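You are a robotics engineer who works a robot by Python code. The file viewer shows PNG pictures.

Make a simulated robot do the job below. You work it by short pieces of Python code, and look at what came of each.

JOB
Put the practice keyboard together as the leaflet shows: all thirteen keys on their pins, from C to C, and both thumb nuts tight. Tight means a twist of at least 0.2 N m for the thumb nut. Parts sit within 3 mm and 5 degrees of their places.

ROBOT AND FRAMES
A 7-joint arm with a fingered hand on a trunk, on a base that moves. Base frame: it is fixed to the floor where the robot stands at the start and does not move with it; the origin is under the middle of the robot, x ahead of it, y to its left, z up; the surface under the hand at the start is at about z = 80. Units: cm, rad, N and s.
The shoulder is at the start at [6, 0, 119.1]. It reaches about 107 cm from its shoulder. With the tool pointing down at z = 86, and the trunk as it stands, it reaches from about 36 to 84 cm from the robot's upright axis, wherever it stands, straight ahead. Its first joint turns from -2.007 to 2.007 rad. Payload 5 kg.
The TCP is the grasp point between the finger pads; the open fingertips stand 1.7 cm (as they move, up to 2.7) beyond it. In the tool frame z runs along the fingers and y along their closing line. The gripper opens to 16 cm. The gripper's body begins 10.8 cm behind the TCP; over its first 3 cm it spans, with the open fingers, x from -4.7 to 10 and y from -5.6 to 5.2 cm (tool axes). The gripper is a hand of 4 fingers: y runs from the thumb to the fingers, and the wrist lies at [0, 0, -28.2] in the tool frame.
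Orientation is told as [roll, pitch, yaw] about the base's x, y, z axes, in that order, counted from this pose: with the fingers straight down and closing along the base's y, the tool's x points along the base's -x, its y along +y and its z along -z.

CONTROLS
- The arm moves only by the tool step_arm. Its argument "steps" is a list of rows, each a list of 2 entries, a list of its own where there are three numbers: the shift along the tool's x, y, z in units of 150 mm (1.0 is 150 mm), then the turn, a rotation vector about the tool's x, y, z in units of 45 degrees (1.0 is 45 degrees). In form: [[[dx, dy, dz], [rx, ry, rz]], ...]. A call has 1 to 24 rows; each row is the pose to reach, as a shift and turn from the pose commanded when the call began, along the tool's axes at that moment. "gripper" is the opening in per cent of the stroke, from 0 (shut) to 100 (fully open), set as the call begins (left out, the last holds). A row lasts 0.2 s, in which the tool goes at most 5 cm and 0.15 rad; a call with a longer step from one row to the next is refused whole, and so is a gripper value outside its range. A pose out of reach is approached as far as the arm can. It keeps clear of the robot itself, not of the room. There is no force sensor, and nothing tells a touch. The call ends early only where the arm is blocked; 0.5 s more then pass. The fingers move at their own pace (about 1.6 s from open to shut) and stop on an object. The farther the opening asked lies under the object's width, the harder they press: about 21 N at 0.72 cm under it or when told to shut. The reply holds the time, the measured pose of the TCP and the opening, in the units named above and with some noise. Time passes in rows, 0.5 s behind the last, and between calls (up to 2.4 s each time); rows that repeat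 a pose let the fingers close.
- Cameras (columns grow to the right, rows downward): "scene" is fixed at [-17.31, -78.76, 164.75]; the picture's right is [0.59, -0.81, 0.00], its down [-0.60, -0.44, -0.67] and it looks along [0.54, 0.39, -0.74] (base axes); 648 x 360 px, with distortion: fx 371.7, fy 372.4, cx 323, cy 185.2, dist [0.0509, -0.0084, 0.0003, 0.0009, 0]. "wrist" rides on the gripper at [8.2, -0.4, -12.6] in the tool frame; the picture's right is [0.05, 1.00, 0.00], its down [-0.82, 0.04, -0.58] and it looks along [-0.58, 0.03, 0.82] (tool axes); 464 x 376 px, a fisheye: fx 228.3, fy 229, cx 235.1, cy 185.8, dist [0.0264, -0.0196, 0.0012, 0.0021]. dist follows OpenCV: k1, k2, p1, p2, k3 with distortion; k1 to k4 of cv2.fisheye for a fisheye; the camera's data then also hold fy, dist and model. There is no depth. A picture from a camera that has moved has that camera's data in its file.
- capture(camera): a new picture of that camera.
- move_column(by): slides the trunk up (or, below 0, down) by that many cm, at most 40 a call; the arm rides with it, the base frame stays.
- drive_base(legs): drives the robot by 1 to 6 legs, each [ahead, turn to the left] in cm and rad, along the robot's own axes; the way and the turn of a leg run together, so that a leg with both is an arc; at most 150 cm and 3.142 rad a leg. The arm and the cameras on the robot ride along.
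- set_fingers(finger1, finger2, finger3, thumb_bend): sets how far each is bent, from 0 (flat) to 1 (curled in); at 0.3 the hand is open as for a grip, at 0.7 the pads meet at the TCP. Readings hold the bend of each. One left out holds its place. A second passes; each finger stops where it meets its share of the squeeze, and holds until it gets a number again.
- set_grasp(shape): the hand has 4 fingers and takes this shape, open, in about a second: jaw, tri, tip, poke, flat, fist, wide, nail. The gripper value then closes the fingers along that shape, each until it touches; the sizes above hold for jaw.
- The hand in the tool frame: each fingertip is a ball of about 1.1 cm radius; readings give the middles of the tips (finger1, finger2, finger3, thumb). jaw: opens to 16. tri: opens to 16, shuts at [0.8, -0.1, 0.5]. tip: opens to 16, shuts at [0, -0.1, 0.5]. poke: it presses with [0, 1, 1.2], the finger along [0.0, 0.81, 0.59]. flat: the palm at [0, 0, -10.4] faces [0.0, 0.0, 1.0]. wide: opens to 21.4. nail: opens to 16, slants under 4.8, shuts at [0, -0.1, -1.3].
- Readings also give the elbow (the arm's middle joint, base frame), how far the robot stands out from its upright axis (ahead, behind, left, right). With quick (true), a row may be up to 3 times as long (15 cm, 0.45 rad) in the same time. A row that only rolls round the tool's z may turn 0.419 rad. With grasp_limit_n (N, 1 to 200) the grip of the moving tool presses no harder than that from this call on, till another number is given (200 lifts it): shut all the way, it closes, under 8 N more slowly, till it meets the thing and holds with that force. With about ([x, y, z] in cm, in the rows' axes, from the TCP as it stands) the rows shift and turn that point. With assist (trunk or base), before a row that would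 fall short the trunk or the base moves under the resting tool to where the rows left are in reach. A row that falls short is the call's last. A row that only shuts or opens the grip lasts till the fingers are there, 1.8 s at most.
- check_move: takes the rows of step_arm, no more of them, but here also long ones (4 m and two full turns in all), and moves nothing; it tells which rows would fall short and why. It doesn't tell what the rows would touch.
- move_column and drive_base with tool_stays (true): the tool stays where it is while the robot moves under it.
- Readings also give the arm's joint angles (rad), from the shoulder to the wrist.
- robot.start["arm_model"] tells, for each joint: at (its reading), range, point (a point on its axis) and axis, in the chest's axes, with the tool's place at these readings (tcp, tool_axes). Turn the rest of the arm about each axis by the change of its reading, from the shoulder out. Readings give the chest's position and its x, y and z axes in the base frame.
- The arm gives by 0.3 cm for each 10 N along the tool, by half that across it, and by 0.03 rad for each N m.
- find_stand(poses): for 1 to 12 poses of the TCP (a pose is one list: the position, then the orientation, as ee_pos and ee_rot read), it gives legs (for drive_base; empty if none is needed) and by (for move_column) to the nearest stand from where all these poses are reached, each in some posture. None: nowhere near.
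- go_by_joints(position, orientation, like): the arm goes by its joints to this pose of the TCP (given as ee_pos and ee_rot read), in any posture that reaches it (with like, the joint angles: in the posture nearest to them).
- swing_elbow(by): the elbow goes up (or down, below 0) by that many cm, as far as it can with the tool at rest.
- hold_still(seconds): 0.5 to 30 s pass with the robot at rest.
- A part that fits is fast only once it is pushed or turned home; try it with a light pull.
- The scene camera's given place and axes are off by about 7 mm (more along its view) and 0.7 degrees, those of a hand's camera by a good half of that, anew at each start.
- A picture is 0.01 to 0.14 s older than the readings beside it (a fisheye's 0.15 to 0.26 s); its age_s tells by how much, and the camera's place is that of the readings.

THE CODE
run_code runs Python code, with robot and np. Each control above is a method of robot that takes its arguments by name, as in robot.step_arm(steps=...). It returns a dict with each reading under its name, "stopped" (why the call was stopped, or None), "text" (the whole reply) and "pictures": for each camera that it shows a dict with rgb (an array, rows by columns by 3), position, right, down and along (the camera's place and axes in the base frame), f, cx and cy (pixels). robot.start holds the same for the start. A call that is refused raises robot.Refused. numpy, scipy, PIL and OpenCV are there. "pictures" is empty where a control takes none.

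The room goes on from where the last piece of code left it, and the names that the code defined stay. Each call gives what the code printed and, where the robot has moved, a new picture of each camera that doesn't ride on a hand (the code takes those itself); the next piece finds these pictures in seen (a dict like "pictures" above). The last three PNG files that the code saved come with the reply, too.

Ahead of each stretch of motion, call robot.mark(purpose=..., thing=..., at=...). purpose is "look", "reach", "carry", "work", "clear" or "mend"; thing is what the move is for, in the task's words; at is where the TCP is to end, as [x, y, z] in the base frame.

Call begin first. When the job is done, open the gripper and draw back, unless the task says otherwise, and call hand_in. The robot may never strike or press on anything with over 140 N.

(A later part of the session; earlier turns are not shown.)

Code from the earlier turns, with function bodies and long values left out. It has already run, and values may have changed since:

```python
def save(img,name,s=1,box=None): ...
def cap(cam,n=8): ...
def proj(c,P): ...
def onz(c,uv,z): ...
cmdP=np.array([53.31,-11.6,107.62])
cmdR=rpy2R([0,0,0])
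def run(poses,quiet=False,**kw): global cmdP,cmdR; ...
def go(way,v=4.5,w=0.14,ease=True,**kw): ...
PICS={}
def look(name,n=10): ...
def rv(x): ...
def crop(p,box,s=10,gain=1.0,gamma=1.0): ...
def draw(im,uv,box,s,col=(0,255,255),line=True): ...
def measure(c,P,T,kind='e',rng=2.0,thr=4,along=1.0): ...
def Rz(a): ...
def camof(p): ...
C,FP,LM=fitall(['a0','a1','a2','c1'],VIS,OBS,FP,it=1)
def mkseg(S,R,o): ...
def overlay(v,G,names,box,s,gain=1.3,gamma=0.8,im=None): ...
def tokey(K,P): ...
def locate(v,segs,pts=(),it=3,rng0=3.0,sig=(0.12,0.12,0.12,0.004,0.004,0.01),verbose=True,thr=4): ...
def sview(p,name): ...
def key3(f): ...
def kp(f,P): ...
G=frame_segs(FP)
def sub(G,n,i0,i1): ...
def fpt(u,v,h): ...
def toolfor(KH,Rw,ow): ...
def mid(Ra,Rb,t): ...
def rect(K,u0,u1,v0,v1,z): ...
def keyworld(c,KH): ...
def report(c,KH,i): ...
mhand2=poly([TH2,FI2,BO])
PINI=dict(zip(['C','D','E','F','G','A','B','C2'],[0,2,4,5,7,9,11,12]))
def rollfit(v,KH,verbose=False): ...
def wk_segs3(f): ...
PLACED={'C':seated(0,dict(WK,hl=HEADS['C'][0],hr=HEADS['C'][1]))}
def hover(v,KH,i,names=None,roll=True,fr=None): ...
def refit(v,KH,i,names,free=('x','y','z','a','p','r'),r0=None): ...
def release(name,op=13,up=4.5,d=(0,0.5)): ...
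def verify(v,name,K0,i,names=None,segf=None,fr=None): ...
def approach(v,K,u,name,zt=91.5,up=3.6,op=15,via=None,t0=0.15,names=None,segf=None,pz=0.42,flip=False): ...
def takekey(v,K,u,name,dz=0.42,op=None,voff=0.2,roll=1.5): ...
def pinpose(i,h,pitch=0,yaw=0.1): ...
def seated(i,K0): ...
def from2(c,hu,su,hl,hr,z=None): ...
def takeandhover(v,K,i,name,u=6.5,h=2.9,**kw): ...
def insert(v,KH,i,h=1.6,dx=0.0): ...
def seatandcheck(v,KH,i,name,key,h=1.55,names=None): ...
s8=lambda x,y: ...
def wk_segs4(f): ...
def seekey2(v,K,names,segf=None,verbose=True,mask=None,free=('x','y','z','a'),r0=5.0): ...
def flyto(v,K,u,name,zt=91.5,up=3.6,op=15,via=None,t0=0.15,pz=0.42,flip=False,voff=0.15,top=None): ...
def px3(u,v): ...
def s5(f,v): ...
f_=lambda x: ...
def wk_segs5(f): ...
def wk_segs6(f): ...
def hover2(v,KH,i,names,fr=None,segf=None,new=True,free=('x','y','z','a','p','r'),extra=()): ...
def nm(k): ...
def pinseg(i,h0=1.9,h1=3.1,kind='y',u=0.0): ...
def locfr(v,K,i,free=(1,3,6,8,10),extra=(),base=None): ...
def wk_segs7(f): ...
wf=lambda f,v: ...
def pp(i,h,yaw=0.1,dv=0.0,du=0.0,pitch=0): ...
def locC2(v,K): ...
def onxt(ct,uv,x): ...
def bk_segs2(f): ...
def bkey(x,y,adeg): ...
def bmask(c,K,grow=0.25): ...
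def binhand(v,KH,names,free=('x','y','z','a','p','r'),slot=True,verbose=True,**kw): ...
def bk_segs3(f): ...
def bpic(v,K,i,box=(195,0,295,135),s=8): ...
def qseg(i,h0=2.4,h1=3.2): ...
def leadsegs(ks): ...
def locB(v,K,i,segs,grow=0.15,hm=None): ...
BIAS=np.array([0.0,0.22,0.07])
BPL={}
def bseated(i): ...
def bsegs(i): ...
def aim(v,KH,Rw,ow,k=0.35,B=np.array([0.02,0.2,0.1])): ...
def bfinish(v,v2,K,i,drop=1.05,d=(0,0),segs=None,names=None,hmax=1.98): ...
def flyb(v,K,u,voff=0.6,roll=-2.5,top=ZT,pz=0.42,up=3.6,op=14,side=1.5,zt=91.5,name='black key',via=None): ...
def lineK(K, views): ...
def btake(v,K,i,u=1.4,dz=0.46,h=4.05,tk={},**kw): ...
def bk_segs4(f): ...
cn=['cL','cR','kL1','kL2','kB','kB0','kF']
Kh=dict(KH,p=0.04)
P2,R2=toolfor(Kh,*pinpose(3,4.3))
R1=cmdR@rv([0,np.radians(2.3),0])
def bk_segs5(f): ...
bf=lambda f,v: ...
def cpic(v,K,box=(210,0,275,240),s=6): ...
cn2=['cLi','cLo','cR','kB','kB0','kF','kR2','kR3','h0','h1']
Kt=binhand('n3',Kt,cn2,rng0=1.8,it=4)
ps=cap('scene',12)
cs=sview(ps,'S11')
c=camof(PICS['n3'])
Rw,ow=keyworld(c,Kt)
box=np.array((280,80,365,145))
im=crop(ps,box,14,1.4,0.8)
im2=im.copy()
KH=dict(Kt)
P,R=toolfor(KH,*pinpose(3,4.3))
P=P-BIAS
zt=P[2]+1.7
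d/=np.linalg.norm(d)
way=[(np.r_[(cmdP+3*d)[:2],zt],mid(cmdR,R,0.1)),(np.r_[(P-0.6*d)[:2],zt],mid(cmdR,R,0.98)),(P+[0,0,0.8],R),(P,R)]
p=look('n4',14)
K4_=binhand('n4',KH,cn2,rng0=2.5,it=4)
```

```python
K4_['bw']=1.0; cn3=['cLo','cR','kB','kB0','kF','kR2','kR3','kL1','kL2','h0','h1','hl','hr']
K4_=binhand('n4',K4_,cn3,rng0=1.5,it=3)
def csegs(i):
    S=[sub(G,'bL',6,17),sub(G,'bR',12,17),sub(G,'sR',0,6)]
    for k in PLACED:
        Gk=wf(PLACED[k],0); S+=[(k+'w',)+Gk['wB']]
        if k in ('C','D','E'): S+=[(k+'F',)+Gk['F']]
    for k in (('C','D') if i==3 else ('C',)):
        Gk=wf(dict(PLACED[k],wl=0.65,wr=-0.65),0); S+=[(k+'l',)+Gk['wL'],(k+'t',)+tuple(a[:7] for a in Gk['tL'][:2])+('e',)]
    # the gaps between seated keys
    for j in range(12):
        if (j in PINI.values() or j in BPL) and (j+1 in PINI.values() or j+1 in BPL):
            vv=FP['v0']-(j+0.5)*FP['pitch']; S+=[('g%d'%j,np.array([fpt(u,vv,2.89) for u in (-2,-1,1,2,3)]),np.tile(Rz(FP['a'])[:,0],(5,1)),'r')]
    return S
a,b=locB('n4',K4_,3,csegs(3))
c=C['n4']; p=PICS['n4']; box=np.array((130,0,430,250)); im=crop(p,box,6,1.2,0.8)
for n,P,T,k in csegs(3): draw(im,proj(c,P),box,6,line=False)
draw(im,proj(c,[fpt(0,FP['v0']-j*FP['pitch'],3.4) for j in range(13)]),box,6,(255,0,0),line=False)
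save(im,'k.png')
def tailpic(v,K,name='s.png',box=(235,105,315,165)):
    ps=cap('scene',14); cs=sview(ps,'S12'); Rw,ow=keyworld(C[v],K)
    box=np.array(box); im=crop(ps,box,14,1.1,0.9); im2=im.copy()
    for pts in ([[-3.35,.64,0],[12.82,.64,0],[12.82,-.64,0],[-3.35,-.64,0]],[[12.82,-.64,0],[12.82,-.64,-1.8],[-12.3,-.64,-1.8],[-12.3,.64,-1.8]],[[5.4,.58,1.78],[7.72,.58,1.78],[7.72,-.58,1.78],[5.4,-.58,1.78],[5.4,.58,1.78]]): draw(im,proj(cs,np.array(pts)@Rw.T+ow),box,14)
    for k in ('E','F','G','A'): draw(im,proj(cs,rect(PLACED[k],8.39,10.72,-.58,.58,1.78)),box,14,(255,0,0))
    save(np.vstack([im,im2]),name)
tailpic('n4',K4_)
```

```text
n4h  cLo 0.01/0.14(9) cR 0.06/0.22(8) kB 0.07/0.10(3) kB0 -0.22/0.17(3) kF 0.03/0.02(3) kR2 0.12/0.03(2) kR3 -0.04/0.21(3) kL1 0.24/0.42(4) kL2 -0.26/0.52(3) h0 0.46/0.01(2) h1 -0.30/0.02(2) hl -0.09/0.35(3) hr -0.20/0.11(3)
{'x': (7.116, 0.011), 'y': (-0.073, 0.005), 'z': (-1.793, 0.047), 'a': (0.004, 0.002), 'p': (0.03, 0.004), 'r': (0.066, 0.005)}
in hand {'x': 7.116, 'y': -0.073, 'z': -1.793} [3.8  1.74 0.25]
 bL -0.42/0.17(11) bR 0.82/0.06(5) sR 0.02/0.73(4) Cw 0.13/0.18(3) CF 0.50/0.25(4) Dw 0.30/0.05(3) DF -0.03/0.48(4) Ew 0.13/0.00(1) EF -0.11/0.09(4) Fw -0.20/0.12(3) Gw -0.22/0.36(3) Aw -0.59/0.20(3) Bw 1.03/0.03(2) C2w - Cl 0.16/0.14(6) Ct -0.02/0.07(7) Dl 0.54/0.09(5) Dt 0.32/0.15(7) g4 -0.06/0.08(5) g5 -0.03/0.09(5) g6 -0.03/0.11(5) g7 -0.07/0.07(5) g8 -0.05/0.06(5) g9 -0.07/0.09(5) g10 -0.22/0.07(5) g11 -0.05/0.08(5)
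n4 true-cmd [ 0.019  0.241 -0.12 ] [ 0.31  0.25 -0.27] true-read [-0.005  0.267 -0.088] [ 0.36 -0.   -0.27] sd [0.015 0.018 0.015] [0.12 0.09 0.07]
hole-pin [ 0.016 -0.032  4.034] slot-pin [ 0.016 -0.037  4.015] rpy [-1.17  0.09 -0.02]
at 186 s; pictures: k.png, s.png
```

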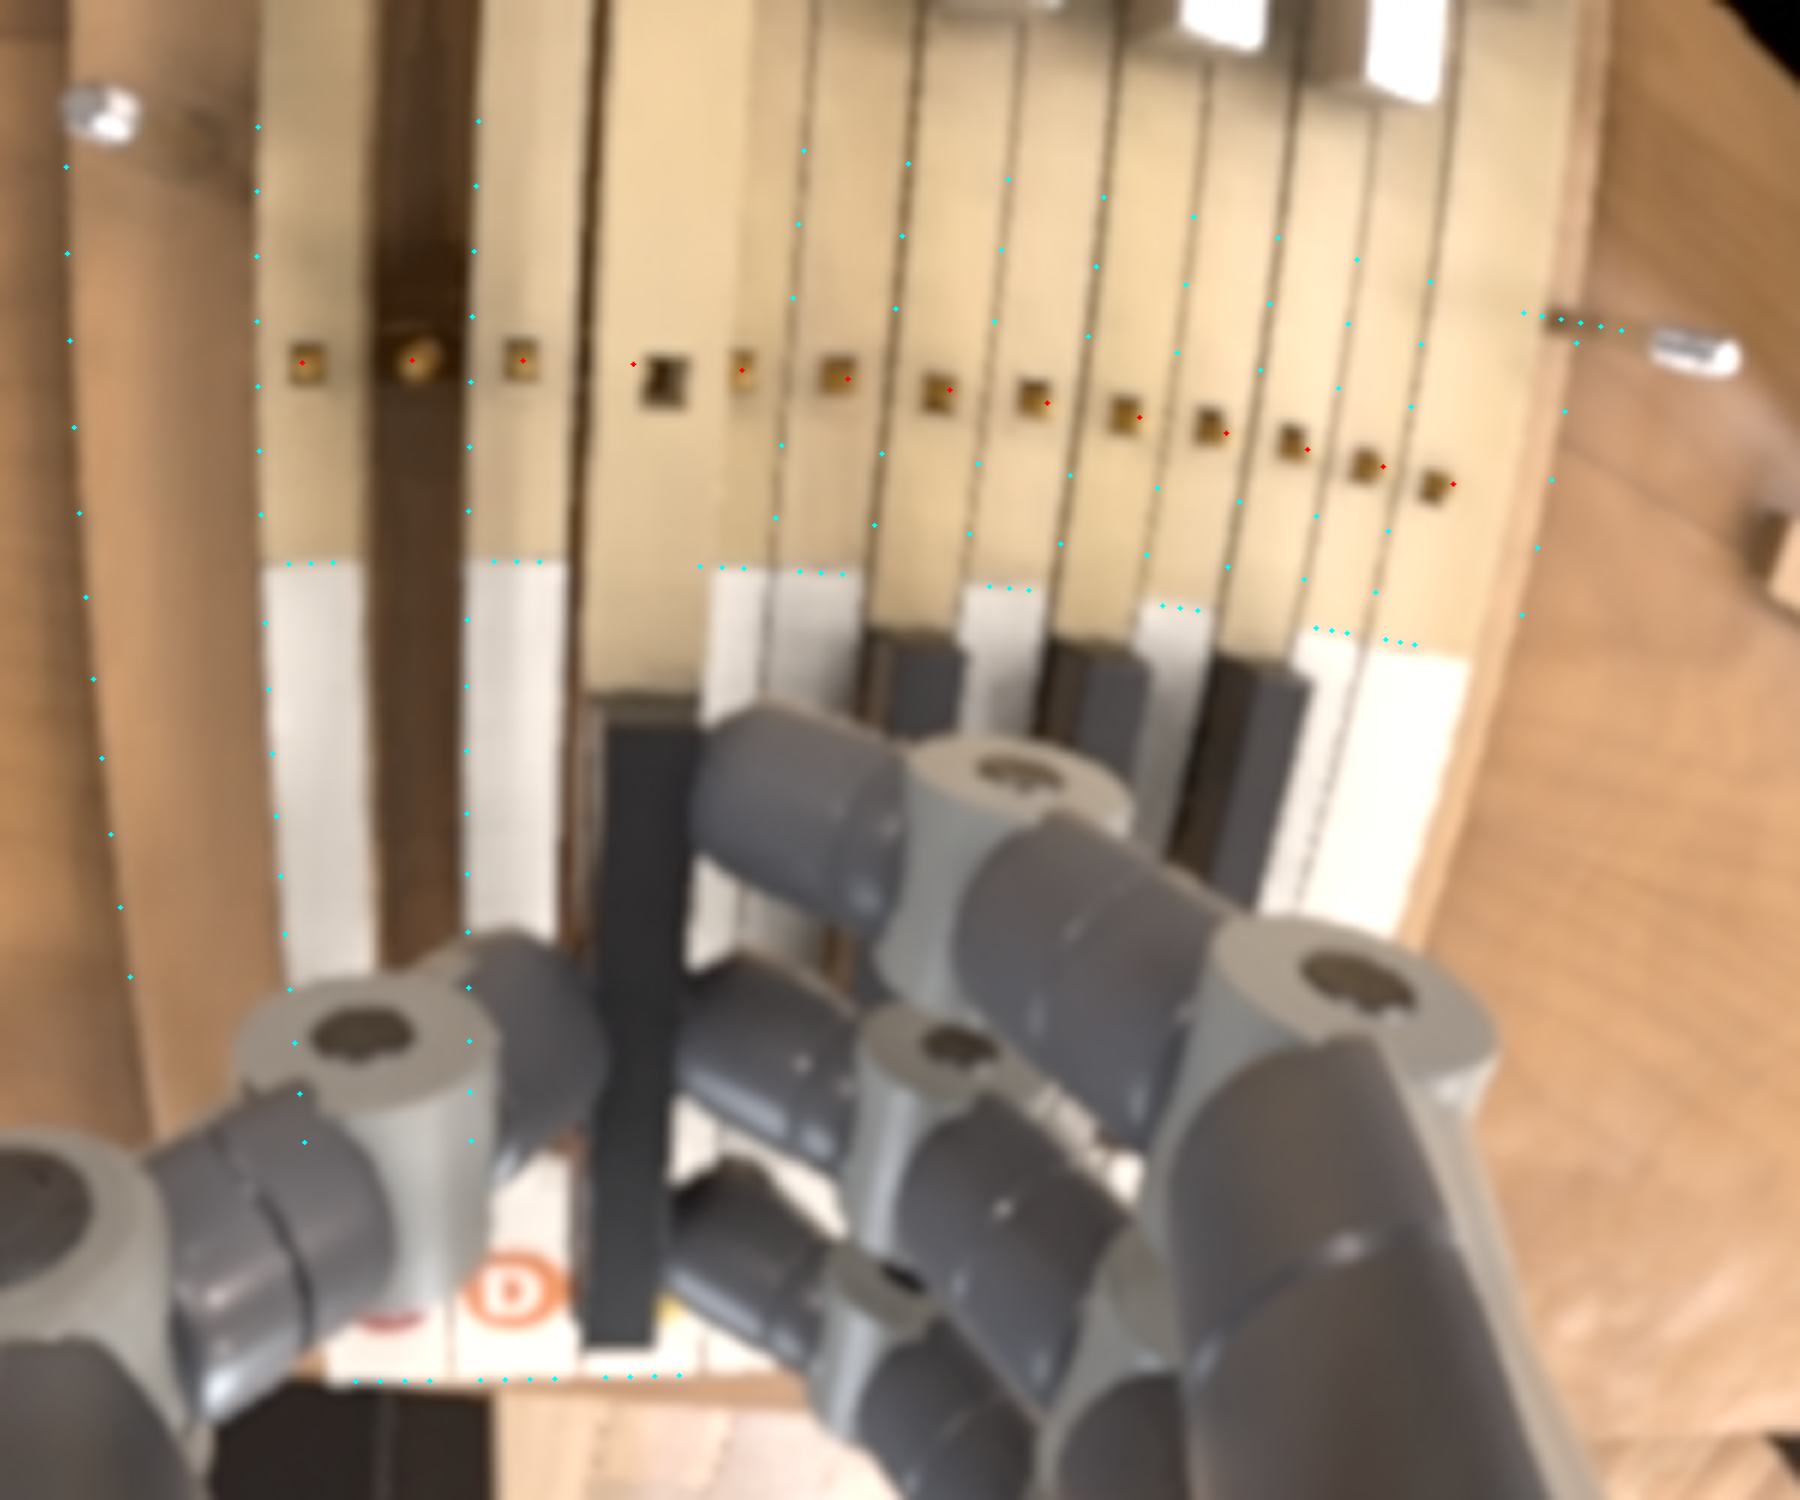

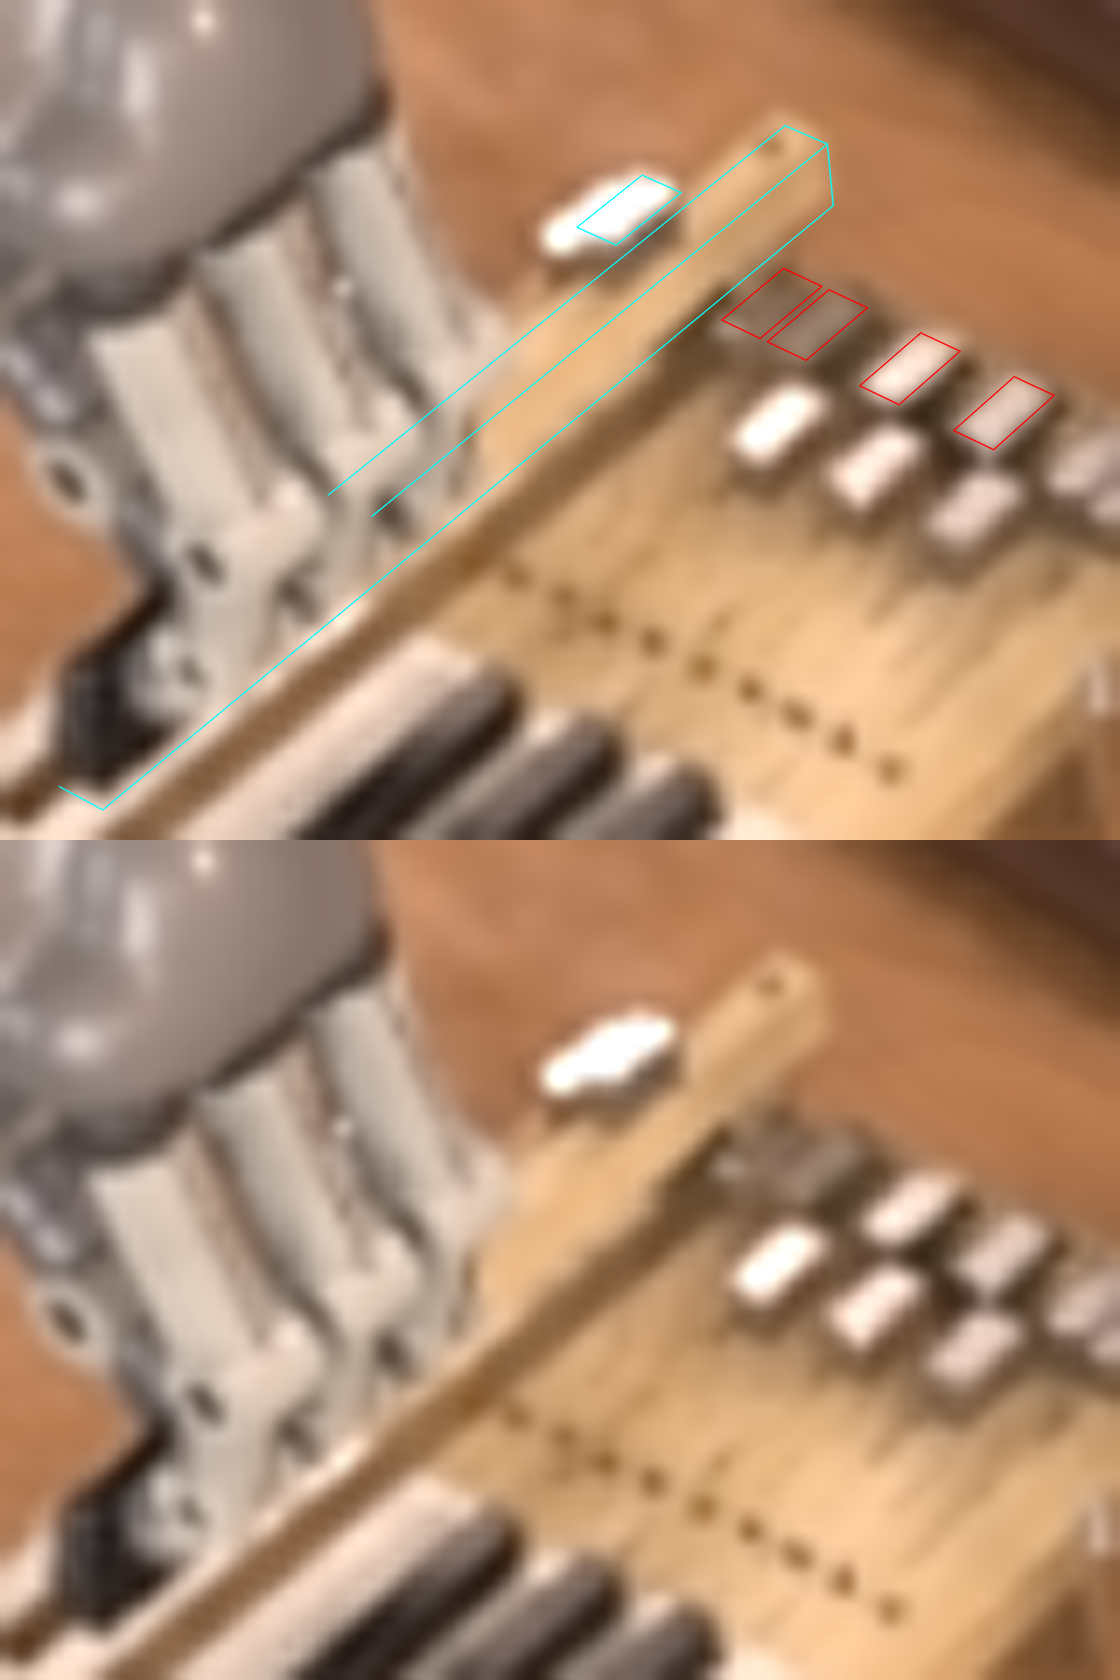

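```python
P0=cmdP.copy(); run([(P0+[0,0.04,-x],cmdR) for x in (0.25,0.6,1.05)])
p=look('n5',14); K5_=binhand('n5',K4_,cn3,rng0=3,it=4); a,b=locB('n5',K5_,3,csegs(3))
save(cpic('n5',K5_),'k.png'); tailpic('n5',K5_)
```

```text
t 186.4 pos [37.93, -11.57, 89.33] rot [   5.33    2.12 -179.05] open 0.73 stop None | err [-0.13  0.19  0.24] [-0.05 -0.21  0.17] q [-0.227, 0.421, -0.541, 2.494, 0.48, 0.297, 0.677]
n5h  cLo -0.04/0.12(9) cR 0.05/0.14(9) kB 0.09/0.12(3) kB0 -0.20/0.11(3) kF 0.04/0.06(3) kR2 0.39/0.06(2) kR3 -0.14/0.19(3) kL1 0.08/0.37(4) kL2 -0.26/0.44(4) h0 0.43/0.03(2) h1 -0.47/0.09(2) hl 0.71/0.07(3) hr -0.09/0.10(3)
{'x': (7.111, 0.012), 'y': (-0.076, 0.005), 'z': (-1.812, 0.05), 'a': (0.007, 0.002), 'p': (0.032, 0.004), 'r': (0.047, 0.005)}
in hand {'x': 7.111, 'y': -0.076, 'z': -1.812} [2.67 1.85 0.41]
 bL -0.44/0.23(11) bR 0.92/0.03(4) sR 0.26/0.34(5) Cw 0.61/0.10(3) CF 0.54/0.04(4) Dw -0.04/0.19(3) DF -0.17/0.37(4) Ew -0.21/0.05(2) EF -0.13/0.14(4) Fw 0.10/0.08(3) Gw 0.04/0.09(3) Aw -0.28/0.08(3) Bw - C2w - Cl 0.23/0.09(6) Ct -0.05/0.12(7) Dl 0.43/0.13(5) Dt 0.25/0.21(7) g4 -0.02/0.16(5) g5 -0.03/0.11(5) g6 -0.03/0.10(5) g7 -0.09/0.06(5) g8 -0.08/0.07(5) g9 -0.04/0.09(5) g10 -0.21/0.12(5) g11 0.01/0.10(5)
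n5 true-cmd [-0.007  0.292 -0.045] [ 0.19 -0.21 -0.14] true-read [ 0.001  0.148 -0.192] [ 0.24 -0.01 -0.31] sd [0.013 0.015 0.015] [0.12 0.09 0.06]
hole-pin [0.011 0.027 3.1  ] slot-pin [0.011 0.08  3.151] rpy [-2.43 -0.25  0.26]
at 186 s; pictures: scene, k.png, s.png
```

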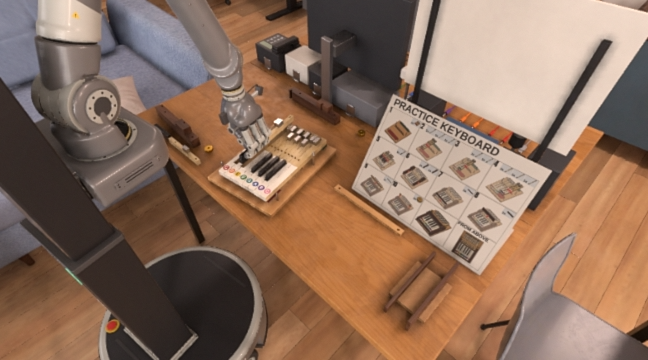

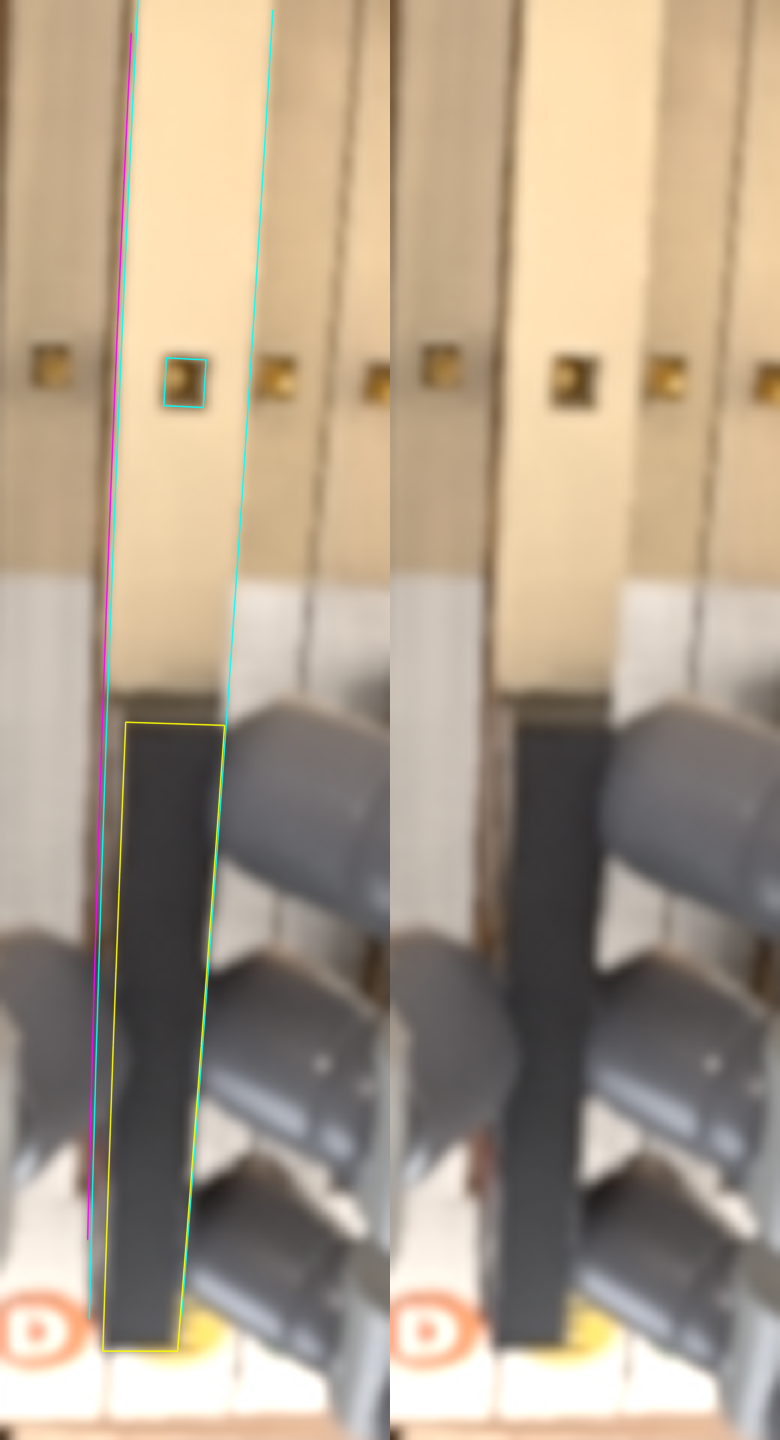

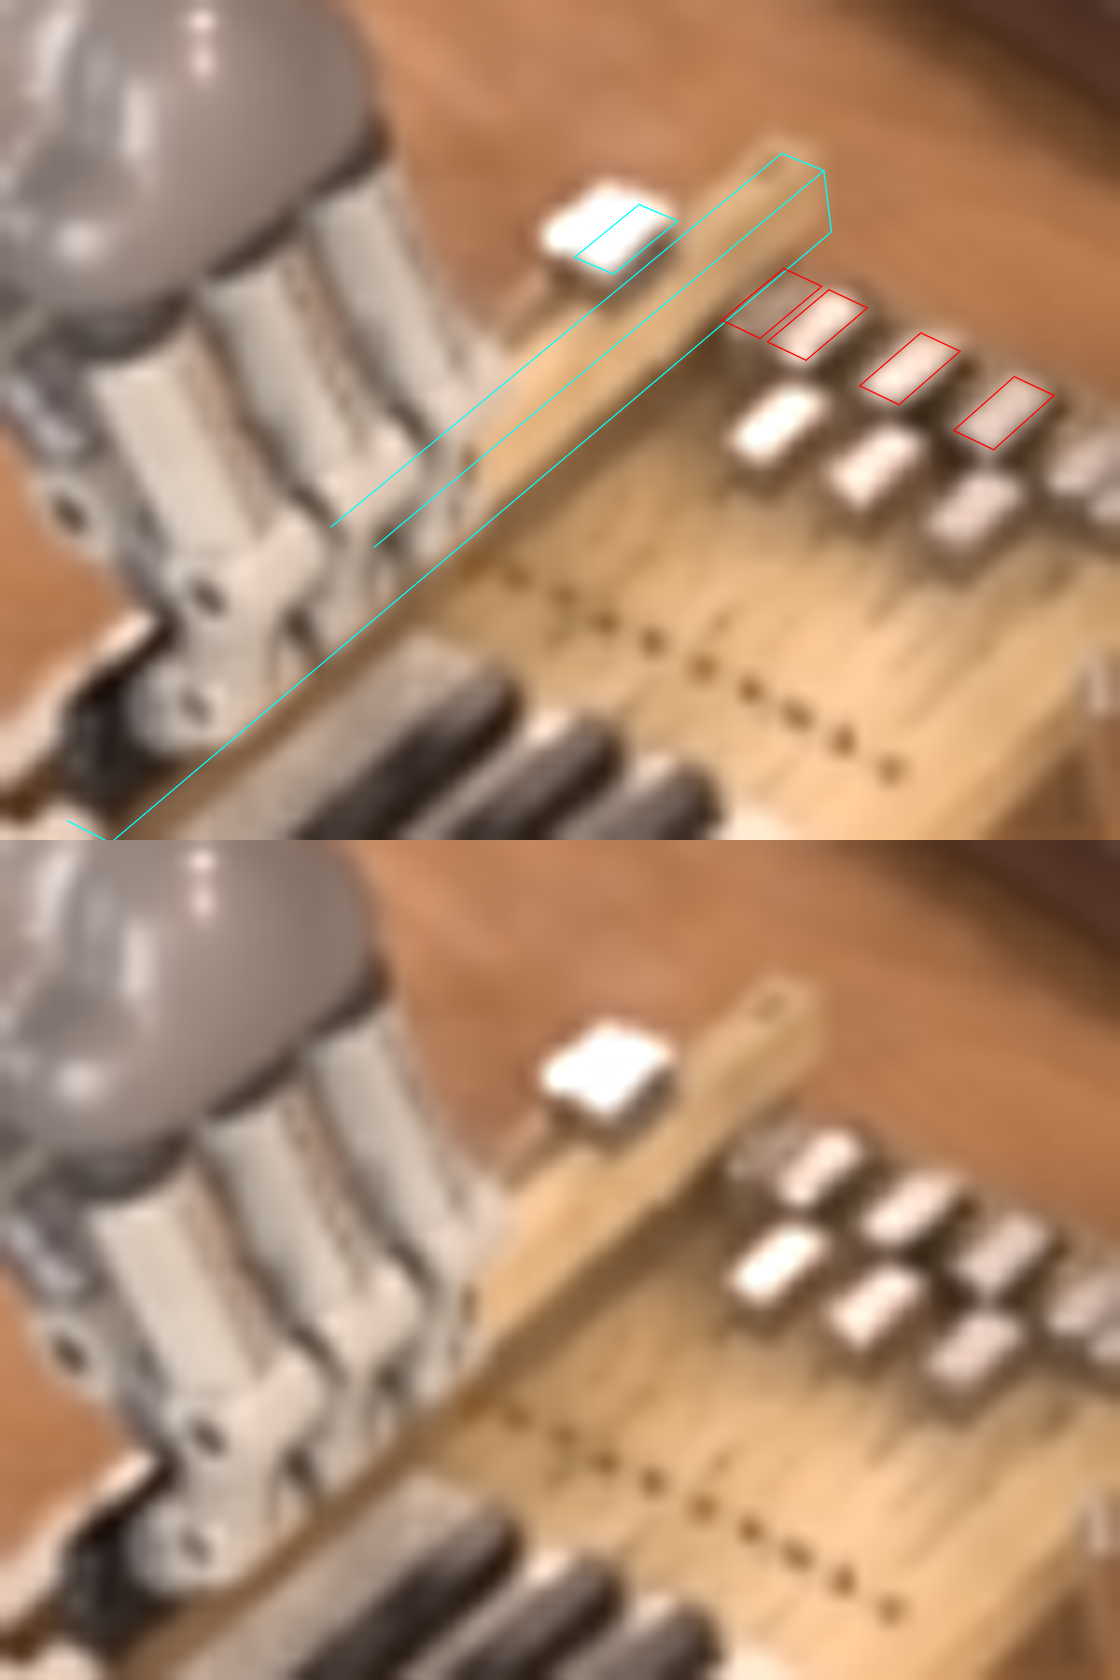

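```python
K5_.update(r=np.radians(4.2),a=0.005)
run([aim('n5',K5_,*pp(3,x,0.05,0.0),k=0.8) for x in (2.75,2.35,1.9,1.4)])
p=look('n6',14); K6_=binhand('n6',K5_,cn3,rng0=3,it=4); a,b=locB('n6',K6_,3,csegs(3))
save(p['rgb'],'w.png',3); tailpic('n6',K6_)
```

```text
t 187.7 pos [38.03, -11.9, 87.63] rot [   4.18    2.01 -179.22] open 0.73 stop None | err [-0.03 -0.03  0.23] [ 0.19 -0.33  0.14] q [-0.11, 0.457, -0.438, 2.482, 0.552, 0.258, 0.613]
n6h  cLo 0.00/0.15(9) cR -0.11/0.15(9) kB - kB0 -0.13/0.17(3) kF 0.18/0.45(2) kR2 0.89/0.00(1) kR3 -0.11/0.45(3) kL1 0.10/0.54(4) kL2 -0.09/0.34(4) h0 0.55/0.00(2) h1 -0.48/0.01(2) hl 0.65/0.07(3) hr -0.27/0.03(3)
{'x': (7.133, 0.014), 'y': (-0.026, 0.007), 'z': (-1.496, 0.091), 'a': (0.009, 0.002), 'p': (0.02, 0.009), 'r': (0.069, 0.006)}
in hand {'x': 7.133, 'y': -0.026, 'z': -1.496} [3.95 1.13 0.54]
 bL -0.32/0.24(11) bR - sR 0.24/0.32(5) Cw 0.58/0.15(3) CF 0.63/0.17(4) Dw 0.22/0.37(3) DF 0.12/0.10(4) Ew -0.23/0.09(3) EF -0.39/0.10(4) Fw -0.18/0.23(3) Gw 0.08/0.30(3) Aw -0.24/0.04(3) Bw - C2w 0.46/0.00(1) Cl 0.28/0.10(5) Ct -0.04/0.11(7) Dl 0.41/0.20(3) Dt 0.19/0.21(7) g4 -0.10/0.13(5) g5 -0.07/0.17(5) g6 -0.05/0.17(5) g7 -0.05/0.10(5) g8 -0.02/0.07(5) g9 0.02/0.15(5) g10 -0.03/0.15(5) g11 0.20/0.15(5)
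n6 true-cmd [-0.042  0.218 -0.063] [ 0.41 -0.74 -0.24] true-read [-0.052  0.196 -0.205] [ 0.22 -0.41 -0.37] sd [0.012 0.012 0.012] [0.11 0.09 0.06]
hole-pin [ 2.100e-02 -1.000e-03  1.734e+00] slot-pin [0.018 0.05  1.989] rpy [-0.04 -1.25  0.25]
at 188 s; pictures: scene, w.png, s.png
```

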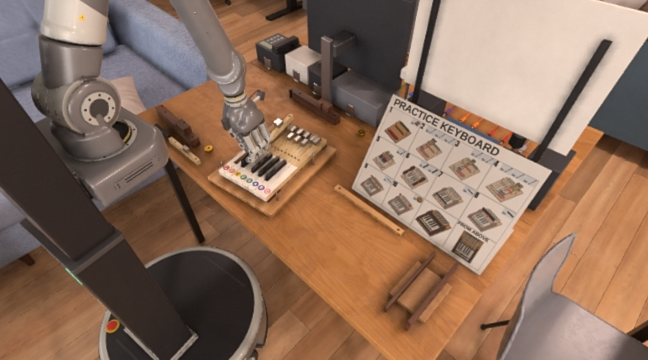

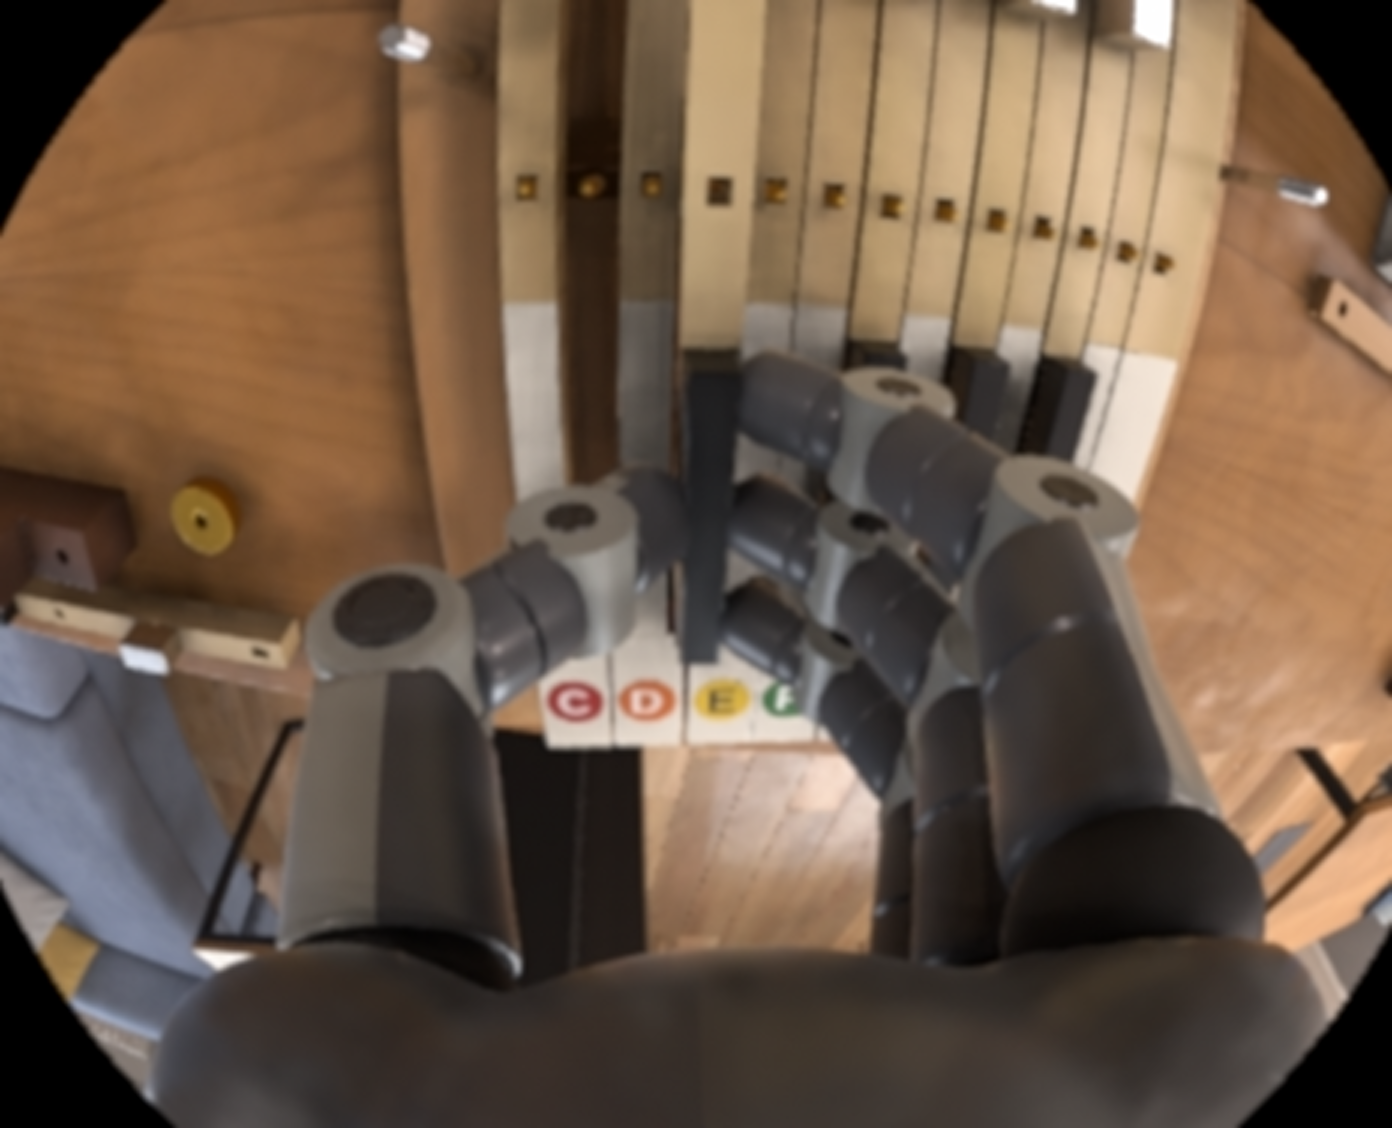

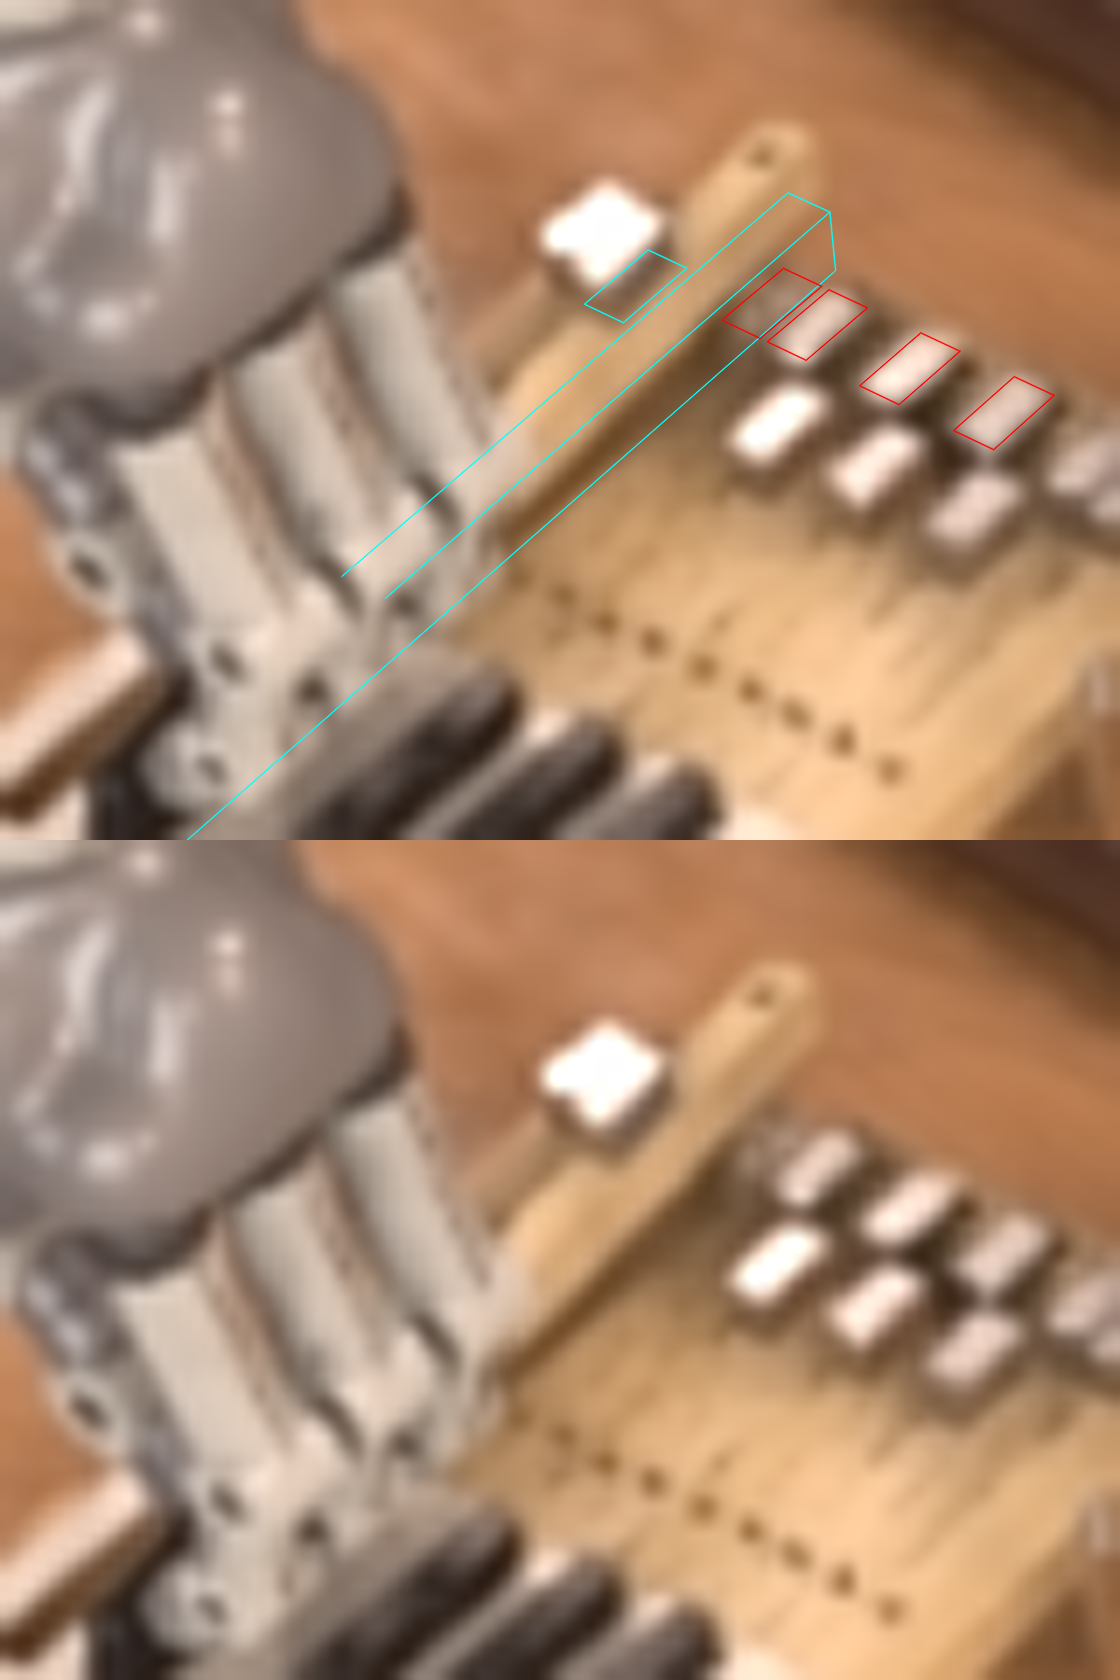

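```python
Kx=dict(K5_,p=-0.07,z=-1.0,x=7.15,y=-0.03,a=0.009)
Kx=binhand('n6',Kx,cn3,rng0=3.5,it=5); report(C['n6'],Kx,3)
Rw,ow=keyworld(C['n6'],Kx); Rf=Rz(FP['a'])
for u in (-12.3,0,8.4,10.7): print(u,np.round(Rf.T@(ow+Rw@[u,0,-1.8]-fpt(0,FP['v0']-3*FP['pitch'],1.09)),3))
tailpic('n6',Kx); save(cpic('n6',Kx),'k.png')
# where the D and E leads stand, from the last pictures that show them
for v in ('m7','m5','m3','l8'):
    p=PICS[v]
    if v in ('m7','l8'):
        p['mask']=mhand2; locate(v,[sub(G,'bR',12,24),sub(G,'bL',14,24),sub(G,'sL',3,6),sub(G,'sR',1,5),pinseg(1,2.5),qseg(1,2.6),pinseg(3,2.4),qseg(3,2.4)]+[(k+'F',)+wf(PLACED[k],0)['F'] for k in PLACED],sig=(0.2,0.2,0.2,0.003,0.003,0.01),verbose=False)
    c=C[v]; out=[]
    for k in 'CDEF':
        Gk=wf(dict(PLACED[k],lw=1.2),0); o=[]
        for n in ('lL','lR'):
            uv,nr,ok,off,st=measure(c,*Gk[n],rng=2.5); P=np.array([onz(c,a,PLACED[k]['z']+1.78) for a in uv]); o.append(np.median(tokey(PLACED[k],P)[:,1]))
        out.append((k,np.round(o,2).tolist()))
    print(v,out)
```

```text
n6h  cLo -0.11/0.27(9) cR 0.09/0.14(9) kB 0.09/0.03(3) kB0 -0.16/0.17(3) kF 0.02/0.02(3) kR2 0.62/0.07(2) kR3 -0.43/0.46(3) kL1 -0.24/0.44(4) kL2 0.12/0.46(4) h0 0.39/0.00(2) h1 -0.48/0.00(2) hl 0.36/0.07(3) hr -0.34/0.03(3)
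{'x': (7.164, 0.011), 'y': (-0.004, 0.005), 'z': (-1.062, 0.05), 'a': (0.014, 0.001), 'p': (-0.072, 0.004), 'r': (0.052, 0.005)}
in hand {'x': 7.164, 'y': -0.004, 'z': -1.062} [ 2.97 -4.1   0.81]
hole-pin [0.198 0.022 2.178] slot-pin [0.122 0.202 3.493] rpy [-1.   -6.46  0.82]
-12.3 [-12.063  -0.166   0.797]
0 [0.158 0.022 2.178]
8.4 [8.504 0.151 3.121]
10.7 [10.789  0.186  3.379]
m7 true-cmd [ 0.152  0.384 -0.01 ] [-0.05 -0.36 -0.23] true-read [ 0.026  0.273 -0.115] [-0.02 -0.35  0.  ] sd [0.017 0.017 0.015] [0.08 0.06 0.06]
m7 [('C', [0.61, -0.61]), ('D', [0.66, -0.58]), ('E', [0.67, -0.58]), ('F', [0.79, -0.56])]
m5 [('C', [0.59, -0.62]), ('D', [0.62, -0.6]), ('E', [0.63, -0.6]), ('F', [0.74, -0.54])]
m3 [('C', [0.6, -0.6]), ('D', [0.65, -0.57]), ('E', [0.67, -0.55]), ('F', [0.72, -0.54])]
l8 true-cmd [-0.029  0.304 -0.013] [ 0.01 -0.36 -0.01] true-read [-0.004  0.299  0.024] [ 0.09 -0.39  0.  ] sd [0.021 0.024 0.016] [0.11 0.06 0.09]
l8 [('C', [0.59, -0.63]), ('D', [0.63, -0.6]), ('E', [0.64, -0.59]), ('F', [0.78, -0.56])]
at 188 s; pictures: s.png, k.png
```

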